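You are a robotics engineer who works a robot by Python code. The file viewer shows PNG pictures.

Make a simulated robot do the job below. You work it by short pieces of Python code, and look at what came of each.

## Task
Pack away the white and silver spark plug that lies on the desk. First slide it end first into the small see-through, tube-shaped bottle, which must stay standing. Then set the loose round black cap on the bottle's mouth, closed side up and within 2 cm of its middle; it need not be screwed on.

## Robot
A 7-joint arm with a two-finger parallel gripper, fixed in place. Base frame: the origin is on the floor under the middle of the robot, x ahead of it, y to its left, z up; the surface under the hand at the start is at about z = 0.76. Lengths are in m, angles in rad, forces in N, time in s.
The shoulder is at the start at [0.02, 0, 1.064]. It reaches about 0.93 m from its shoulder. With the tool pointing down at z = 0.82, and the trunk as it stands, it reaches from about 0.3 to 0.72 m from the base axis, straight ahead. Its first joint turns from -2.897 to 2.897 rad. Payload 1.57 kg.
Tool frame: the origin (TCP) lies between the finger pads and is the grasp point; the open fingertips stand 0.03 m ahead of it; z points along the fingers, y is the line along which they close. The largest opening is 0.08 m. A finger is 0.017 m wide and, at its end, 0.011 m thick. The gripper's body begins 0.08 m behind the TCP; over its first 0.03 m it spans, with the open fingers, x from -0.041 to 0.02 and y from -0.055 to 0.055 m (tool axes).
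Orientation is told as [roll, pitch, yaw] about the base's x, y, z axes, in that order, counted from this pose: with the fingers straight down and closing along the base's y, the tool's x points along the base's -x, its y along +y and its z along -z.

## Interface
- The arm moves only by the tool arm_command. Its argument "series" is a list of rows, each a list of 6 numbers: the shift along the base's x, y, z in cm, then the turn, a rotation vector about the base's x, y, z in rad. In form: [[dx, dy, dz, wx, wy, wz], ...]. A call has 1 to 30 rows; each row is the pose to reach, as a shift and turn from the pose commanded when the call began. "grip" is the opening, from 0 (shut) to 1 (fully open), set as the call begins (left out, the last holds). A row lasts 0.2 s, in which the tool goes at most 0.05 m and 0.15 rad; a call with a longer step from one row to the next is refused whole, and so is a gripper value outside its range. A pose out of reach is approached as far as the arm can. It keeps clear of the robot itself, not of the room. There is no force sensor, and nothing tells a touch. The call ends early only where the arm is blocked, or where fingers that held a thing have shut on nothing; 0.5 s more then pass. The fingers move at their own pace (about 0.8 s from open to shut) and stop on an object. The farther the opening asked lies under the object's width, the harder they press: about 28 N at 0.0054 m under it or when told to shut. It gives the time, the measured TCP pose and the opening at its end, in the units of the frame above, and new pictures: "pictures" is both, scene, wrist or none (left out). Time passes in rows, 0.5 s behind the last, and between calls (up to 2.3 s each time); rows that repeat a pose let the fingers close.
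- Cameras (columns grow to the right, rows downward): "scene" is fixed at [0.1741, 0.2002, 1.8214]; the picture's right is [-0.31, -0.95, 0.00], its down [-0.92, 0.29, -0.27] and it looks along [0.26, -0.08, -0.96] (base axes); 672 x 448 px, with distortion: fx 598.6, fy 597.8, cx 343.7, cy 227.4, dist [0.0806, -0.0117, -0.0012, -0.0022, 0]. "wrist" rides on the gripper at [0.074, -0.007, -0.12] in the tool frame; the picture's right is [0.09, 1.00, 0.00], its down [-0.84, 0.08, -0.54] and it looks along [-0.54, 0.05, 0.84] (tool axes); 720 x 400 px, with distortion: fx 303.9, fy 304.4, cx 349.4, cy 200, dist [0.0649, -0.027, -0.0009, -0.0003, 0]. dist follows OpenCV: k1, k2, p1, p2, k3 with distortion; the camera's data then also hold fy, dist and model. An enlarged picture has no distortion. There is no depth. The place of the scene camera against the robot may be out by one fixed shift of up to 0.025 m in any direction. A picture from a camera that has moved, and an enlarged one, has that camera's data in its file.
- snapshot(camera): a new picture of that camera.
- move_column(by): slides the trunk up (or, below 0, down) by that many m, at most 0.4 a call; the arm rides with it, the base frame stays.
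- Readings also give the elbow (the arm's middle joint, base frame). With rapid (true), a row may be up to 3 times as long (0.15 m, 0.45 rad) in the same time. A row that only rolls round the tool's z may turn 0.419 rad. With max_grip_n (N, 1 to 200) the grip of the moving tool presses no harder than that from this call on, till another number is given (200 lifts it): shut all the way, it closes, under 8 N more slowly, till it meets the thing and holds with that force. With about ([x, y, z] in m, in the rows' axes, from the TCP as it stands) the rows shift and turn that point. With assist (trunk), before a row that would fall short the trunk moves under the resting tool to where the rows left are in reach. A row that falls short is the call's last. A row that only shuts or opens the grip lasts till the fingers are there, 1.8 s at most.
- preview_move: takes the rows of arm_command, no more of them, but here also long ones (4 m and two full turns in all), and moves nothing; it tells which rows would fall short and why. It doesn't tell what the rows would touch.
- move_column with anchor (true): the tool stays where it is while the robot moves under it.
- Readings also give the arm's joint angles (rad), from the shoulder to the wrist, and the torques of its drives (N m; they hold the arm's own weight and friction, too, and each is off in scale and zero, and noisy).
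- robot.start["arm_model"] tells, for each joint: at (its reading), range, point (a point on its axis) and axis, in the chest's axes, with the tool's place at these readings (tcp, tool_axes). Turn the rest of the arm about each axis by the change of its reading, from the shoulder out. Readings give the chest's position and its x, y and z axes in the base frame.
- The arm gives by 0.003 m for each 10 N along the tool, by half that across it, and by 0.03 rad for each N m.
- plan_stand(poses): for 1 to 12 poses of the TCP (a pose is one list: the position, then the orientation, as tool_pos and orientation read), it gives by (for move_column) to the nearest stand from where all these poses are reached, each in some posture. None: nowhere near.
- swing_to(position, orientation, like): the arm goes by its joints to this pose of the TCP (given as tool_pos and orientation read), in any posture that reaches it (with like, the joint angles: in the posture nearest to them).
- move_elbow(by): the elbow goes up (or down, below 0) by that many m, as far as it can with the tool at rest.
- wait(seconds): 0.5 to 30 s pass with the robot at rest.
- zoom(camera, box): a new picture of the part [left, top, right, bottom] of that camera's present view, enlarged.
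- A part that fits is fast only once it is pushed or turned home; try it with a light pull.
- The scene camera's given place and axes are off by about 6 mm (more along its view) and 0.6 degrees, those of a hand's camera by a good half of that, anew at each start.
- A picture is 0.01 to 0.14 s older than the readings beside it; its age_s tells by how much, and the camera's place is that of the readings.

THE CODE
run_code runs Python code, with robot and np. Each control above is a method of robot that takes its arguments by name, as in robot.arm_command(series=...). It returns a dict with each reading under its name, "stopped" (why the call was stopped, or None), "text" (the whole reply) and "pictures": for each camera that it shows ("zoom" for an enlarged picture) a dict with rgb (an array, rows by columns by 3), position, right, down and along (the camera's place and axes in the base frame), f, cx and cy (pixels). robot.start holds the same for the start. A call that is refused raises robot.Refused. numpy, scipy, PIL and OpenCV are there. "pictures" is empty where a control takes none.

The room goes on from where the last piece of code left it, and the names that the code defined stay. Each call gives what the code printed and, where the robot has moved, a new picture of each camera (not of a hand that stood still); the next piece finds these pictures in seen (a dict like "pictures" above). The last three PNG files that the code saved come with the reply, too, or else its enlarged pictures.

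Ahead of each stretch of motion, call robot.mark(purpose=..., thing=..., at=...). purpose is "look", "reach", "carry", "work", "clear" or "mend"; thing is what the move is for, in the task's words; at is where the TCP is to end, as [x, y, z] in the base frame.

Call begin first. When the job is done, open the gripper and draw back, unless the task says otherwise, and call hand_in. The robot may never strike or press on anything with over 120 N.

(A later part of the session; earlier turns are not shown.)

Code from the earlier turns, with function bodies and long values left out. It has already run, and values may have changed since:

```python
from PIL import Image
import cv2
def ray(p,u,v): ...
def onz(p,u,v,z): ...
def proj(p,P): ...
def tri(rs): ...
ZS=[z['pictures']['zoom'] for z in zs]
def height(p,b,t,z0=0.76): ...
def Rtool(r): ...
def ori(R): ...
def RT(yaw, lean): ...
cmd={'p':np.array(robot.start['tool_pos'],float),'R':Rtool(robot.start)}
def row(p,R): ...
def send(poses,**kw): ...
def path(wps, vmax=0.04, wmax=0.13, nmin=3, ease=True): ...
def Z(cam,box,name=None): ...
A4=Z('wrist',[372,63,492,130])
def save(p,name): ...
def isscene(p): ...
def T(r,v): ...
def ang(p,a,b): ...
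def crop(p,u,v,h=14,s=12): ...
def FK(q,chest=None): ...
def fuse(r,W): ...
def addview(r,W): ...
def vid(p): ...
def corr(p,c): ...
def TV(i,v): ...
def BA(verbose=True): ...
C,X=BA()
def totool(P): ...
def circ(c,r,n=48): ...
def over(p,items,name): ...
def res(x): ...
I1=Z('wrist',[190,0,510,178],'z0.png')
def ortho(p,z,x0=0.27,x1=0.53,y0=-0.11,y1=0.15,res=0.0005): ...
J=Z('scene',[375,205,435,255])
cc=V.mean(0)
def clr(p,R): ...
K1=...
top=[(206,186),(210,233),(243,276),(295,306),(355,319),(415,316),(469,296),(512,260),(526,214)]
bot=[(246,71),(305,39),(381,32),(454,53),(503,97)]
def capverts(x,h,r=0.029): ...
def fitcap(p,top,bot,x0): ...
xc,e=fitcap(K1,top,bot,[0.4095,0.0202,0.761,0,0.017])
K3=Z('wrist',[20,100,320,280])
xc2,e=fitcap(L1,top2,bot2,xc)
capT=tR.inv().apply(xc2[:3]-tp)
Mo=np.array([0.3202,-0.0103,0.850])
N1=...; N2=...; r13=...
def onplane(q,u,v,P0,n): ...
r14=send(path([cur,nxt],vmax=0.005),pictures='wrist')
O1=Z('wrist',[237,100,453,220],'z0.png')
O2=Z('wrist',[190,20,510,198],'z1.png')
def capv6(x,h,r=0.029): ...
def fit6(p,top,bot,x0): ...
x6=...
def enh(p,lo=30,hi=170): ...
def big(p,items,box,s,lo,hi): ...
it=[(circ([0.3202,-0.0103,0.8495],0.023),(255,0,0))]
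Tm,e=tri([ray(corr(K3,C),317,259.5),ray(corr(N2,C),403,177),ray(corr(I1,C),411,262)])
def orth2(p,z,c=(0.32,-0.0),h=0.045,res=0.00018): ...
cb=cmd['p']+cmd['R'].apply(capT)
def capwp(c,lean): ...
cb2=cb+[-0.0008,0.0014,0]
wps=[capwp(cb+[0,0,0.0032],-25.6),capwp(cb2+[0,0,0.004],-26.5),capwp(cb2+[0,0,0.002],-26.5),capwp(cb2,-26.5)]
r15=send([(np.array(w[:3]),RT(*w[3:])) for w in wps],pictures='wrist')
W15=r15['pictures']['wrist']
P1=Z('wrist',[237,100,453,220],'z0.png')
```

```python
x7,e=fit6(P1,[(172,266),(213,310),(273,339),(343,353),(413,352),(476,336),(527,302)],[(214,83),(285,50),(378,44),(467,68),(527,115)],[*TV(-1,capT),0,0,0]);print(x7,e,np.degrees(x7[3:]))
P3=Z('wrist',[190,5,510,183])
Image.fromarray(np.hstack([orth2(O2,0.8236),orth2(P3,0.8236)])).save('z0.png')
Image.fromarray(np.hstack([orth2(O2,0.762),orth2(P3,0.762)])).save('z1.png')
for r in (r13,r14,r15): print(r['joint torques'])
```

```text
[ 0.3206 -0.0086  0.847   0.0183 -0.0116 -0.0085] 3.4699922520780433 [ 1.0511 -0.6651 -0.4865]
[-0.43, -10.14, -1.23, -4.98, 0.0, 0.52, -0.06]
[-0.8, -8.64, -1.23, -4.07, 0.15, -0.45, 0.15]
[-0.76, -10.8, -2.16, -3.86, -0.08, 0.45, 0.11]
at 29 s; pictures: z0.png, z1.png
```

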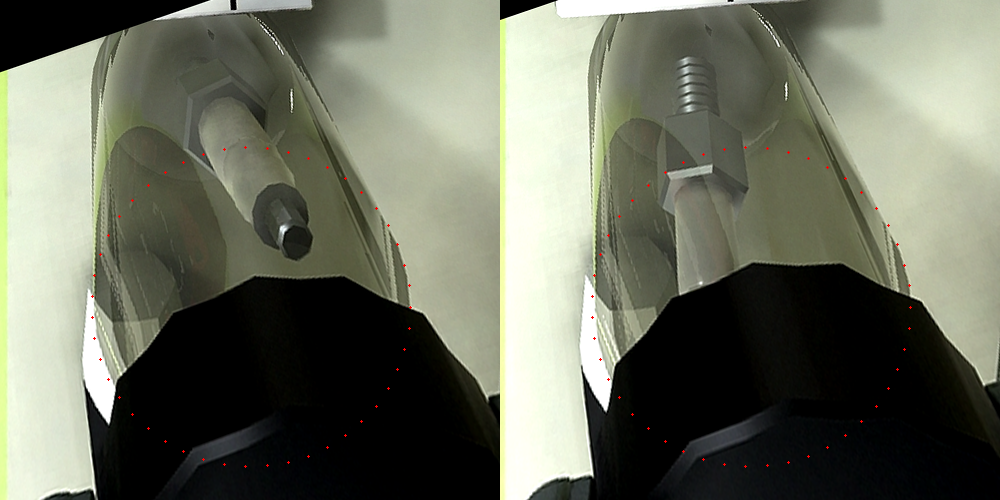

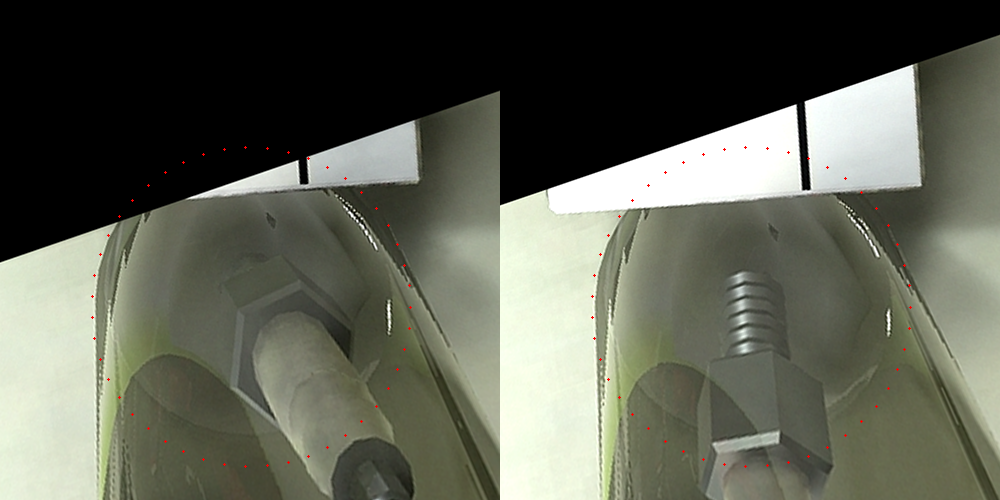

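```python
cb3=cb2+[-0.0002,-0.0006,-0.0035]
wps=[capwp((cb2+cb3)/2,-26.8),capwp(cb3,-27.1)]
robot.mark(purpose='carry',thing='black cap',at=[float(x) for x in wps[-1][:3]])
r16=send([(np.array(w[:3]),RT(*w[3:])) for w in wps],pictures='wrist');cur=wps[-1]
W16=r16['pictures']['wrist'];addview(r16,W16);print(TV(-1,capT),cb3)
Q1=Z('wrist',[237,100,453,220],'z0.png')
Q2=Z('wrist',[190,20,510,198],'z1.png')
```

```text
clock: 30.2
tool_pos: [0.3176, 0.0019, 0.8755]
orientation: [-0.002, -0.475, -1.347]
finger_gap: 0.0561
joint angles: [-0.754, 0.387, -0.435, 2.478, -0.728, 0.478, 2.37]
joint torques: [-0.55, -10.95, -1.79, -4.34, 0.03, 0.49, 0.04]
elbow: [0.1495, 0.1005, 1.3846]
joints allow a turn about the tool's z of: [2.443, -5.76]
trunk travel left (down, up): [-0.244, 0.236]
chest position: [0.0001, -0.0001, 1.0651]
chest axes: [[1.0, 0.0, 0.0], [0.0, 1.0, 0.0], [0.0, 0.0, 1.0]]
err [ 0.0001  0.0001 -0.    ] [-0.0024  0.0013 -0.0023]
[ 0.3204 -0.0098  0.844 ] [ 0.3202 -0.0099  0.8435]
at 30 s; pictures: scene, wrist, z0.png, z1.png
```

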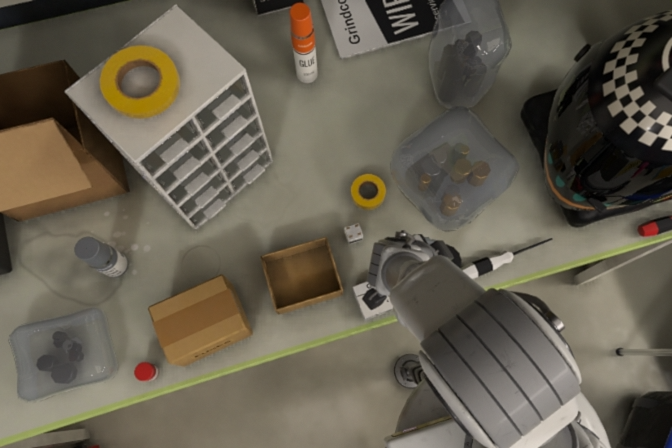

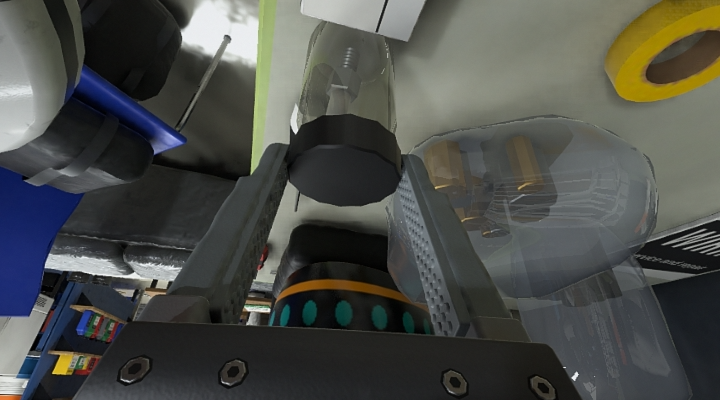

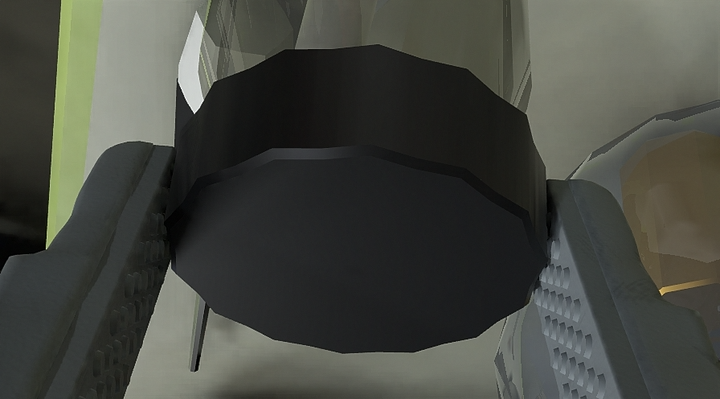

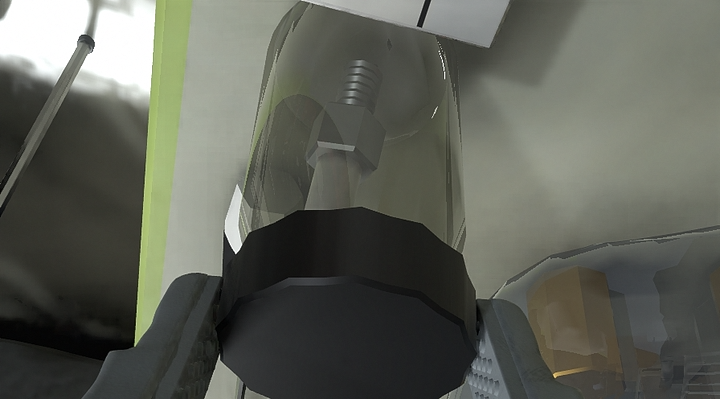

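```python
cb4=cb3+[0,0,-0.007]
wps=[capwp(cb3+(cb4-cb3)*t,-27.1) for t in (0.4,0.75,1)]
robot.mark(purpose='carry',thing='black cap',at=[float(x) for x in wps[-1][:3]])
r17=send([(np.array(w[:3]),RT(*w[3:])) for w in wps],pictures='wrist');cur=wps[-1]
W17=r17['pictures']['wrist'];addview(r17,W17);print(TV(-1,capT),cb4)
U1=Z('wrist',[237,100,453,220],'z0.png')
U2=Z('wrist',[190,20,510,198],'z1.png')
```

```text
clock: 31.0
tool_pos: [0.3175, 0.0011, 0.8693]
orientation: [-0.002, -0.475, -1.347]
finger_gap: 0.0561
joint angles: [-0.757, 0.412, -0.438, 2.478, -0.735, 0.456, 2.388]
joint torques: [-1.09, -10.28, -2.35, -3.84, -0.02, 0.16, 0.15]
elbow: [0.1555, 0.1095, 1.3824]
joints allow a turn about the tool's z of: [2.443, -5.76]
trunk travel left (down, up): [-0.244, 0.236]
chest position: [0.0, -0.0001, 1.0651]
chest axes: [[1.0, 0.0, 0.0001], [0.0, 1.0, 0.0], [-0.0001, 0.0, 1.0]]
err [-0.     -0.0007  0.0008] [-0.0024  0.0013 -0.0023]
[ 0.3202 -0.01    0.8374] [ 0.3202 -0.0099  0.8365]
at 31 s; pictures: scene, wrist, z0.png, z1.png
```

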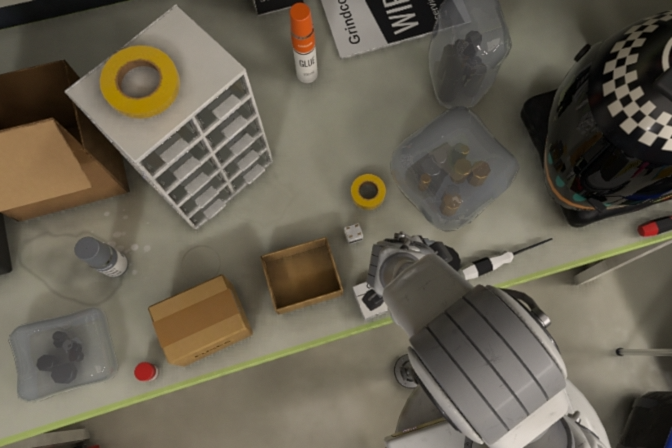

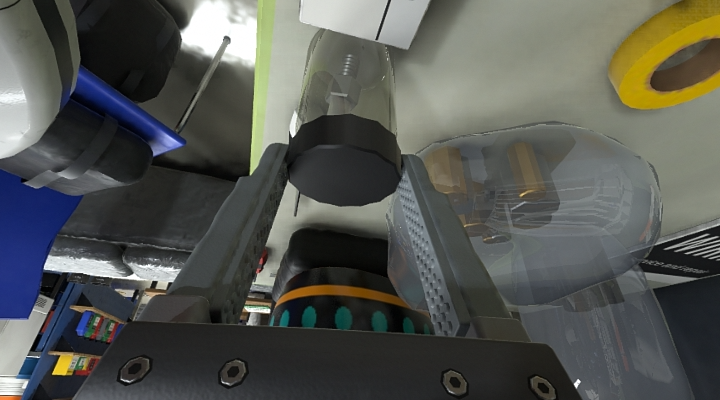

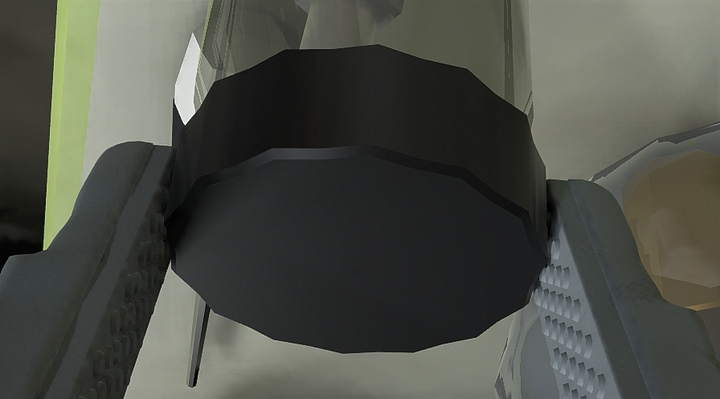

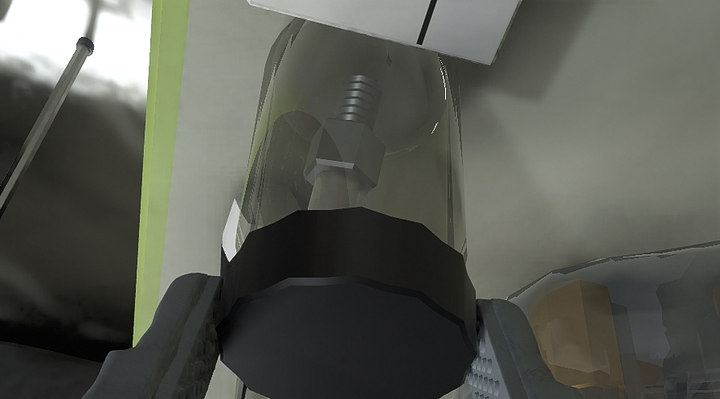

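```python
back=cmd['p']-cmd['R'].apply([0,0,0.14])
robot.mark(purpose='clear',thing='black cap',at=back.tolist())
r18=send([(cmd['p'],cmd['R'])],grip=1.0)
nxt=[*back,cur[3],cur[4]]
if r18['finger_gap']>0.07:
    r19=send(path([cur,nxt],vmax=0.03),pictures='both');cur=nxt
    W19=r19['pictures']['wrist'];addview(r19,W19)
    u,v=proj(corr(W19,C),[0.32,-0.01,0.82])[0]
    Y1=Z('wrist',[int(u-108),max(0,int(v-60)),int(u+108),max(0,int(v-60))+120],'z0.png')
    Y2=Z('scene',[370,205,490,300],'z1.png')
```

```text
clock: 31.6
tool_pos: [0.3174, 0.0022, 0.8687]
orientation: [-0.002, -0.477, -1.347]
finger_gap: 0.0799
joint angles: [-0.761, 0.417, -0.44, 2.478, -0.737, 0.452, 2.391]
joint torques: [-0.08, -11.38, -2.28, -3.94, -0.02, 0.5, -0.01]
elbow: [0.1545, 0.1111, 1.378]
joints allow a turn about the tool's z of: [2.443, -5.76]
trunk travel left (down, up): [-0.244, 0.236]
chest position: [0.0001, -0.0001, 1.0651]
chest axes: [[1.0, 0.0, 0.0], [0.0, 1.0, 0.0], [0.0, 0.0, 1.0]]
err [-0.0001  0.0004  0.0002] [-0.0043  0.0008 -0.0023]
clock: 33.3
tool_pos: [0.3039, 0.065, 0.9925]
orientation: [0.001, -0.474, -1.346]
finger_gap: 0.0799
joint angles: [-0.866, 0.065, -0.309, 2.346, -0.527, 0.97, 2.257]
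joint torques: [-0.19, -7.82, -1.22, -7.17, -0.11, 0.55, 0.06]
elbow: [0.0626, 0.0342, 1.4226]
joints allow a turn about the tool's z of: [0.698, -5.236]
trunk travel left (down, up): [-0.244, 0.236]
chest position: [0.0001, -0.0001, 1.0651]
chest axes: [[1.0, 0.0, -0.0001], [0.0, 1.0, 0.0], [0.0001, 0.0, 1.0]]
err [ 0.0006  0.001  -0.0007] [-0.0008 -0.0011  0.0001]
at 33 s; pictures: scene, wrist, z0.png, z1.png
```

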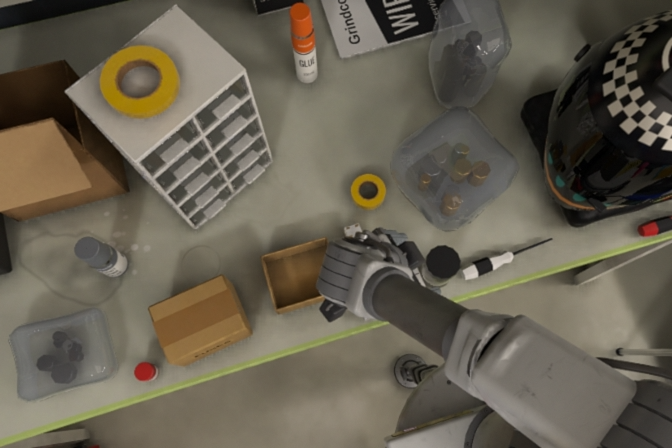

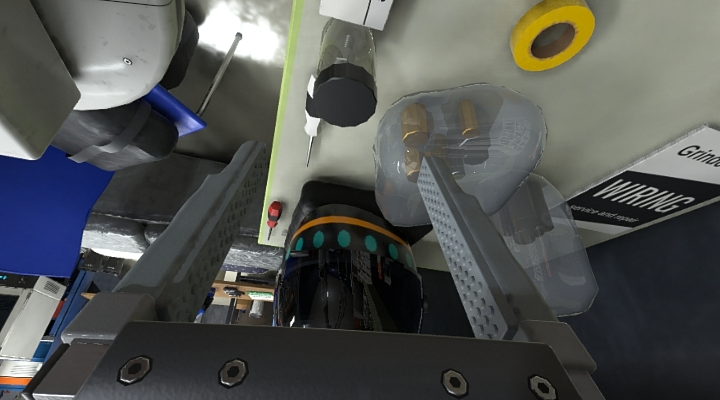

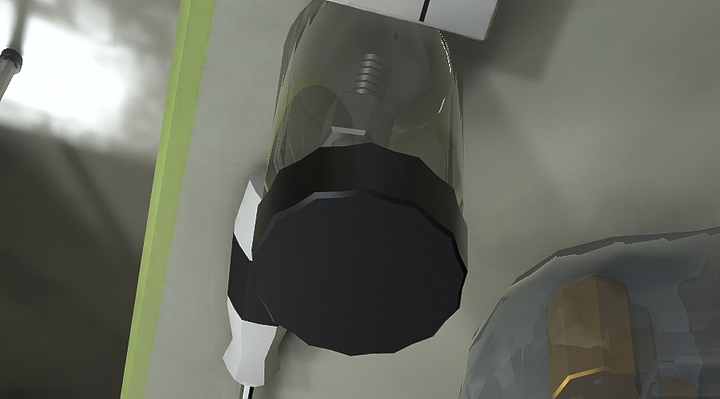

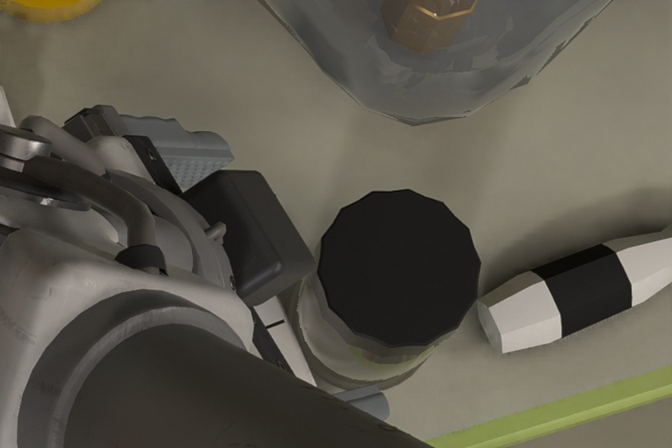

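```python
xf,e=fit6(Y1,[(256,291),(277,324),(309,346),(351,356),(394,353),(432,336),(458,308),(467,273)],[(286,163),(325,146),(370,143),(414,156),(446,183)],[0.32,-0.01,0.837,0,0,0])
print(xf[:3],np.degrees(xf[3:]),e,'offset from mouth',np.hypot(*(xf[:2]-Mo[:2])))
print(onz(corr(Y2,C),399,268,xf[2]+0.0168))
```

```text
[ 0.3215 -0.0131  0.8326] [-4.0003 -0.4961 -0.588 ] 8.237880768390482 offset from mouth 0.0030518161585004634
[ 0.3202 -0.0099  0.8494]
at 33 s; pictures: none, as the robot has not moved
```

```python
x=np.array([0.3203,-0.0103,0.8365,0,0,-0.008])
Image.fromarray(big(Y1,[(capv6(x,0.0168),(255,0,0)),(capv6(x,0),(0,255,0))],(220,110,500,380),3,0,110)).save('z0.png')
```

```text
at 33 s; pictures: z0.png
```

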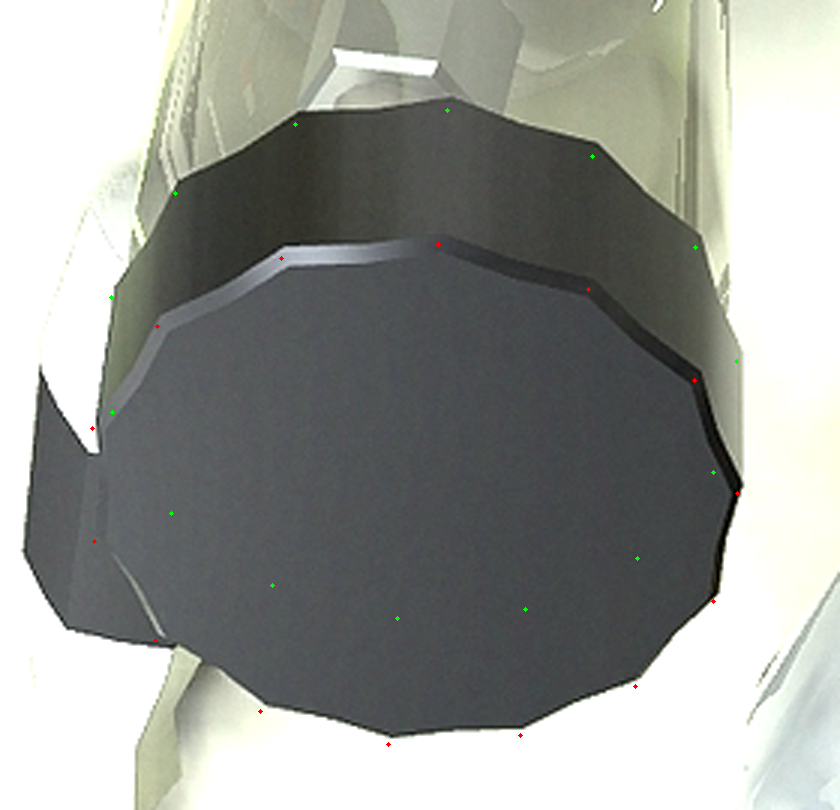

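Request:
hand_in()

```text
Handed in.
```

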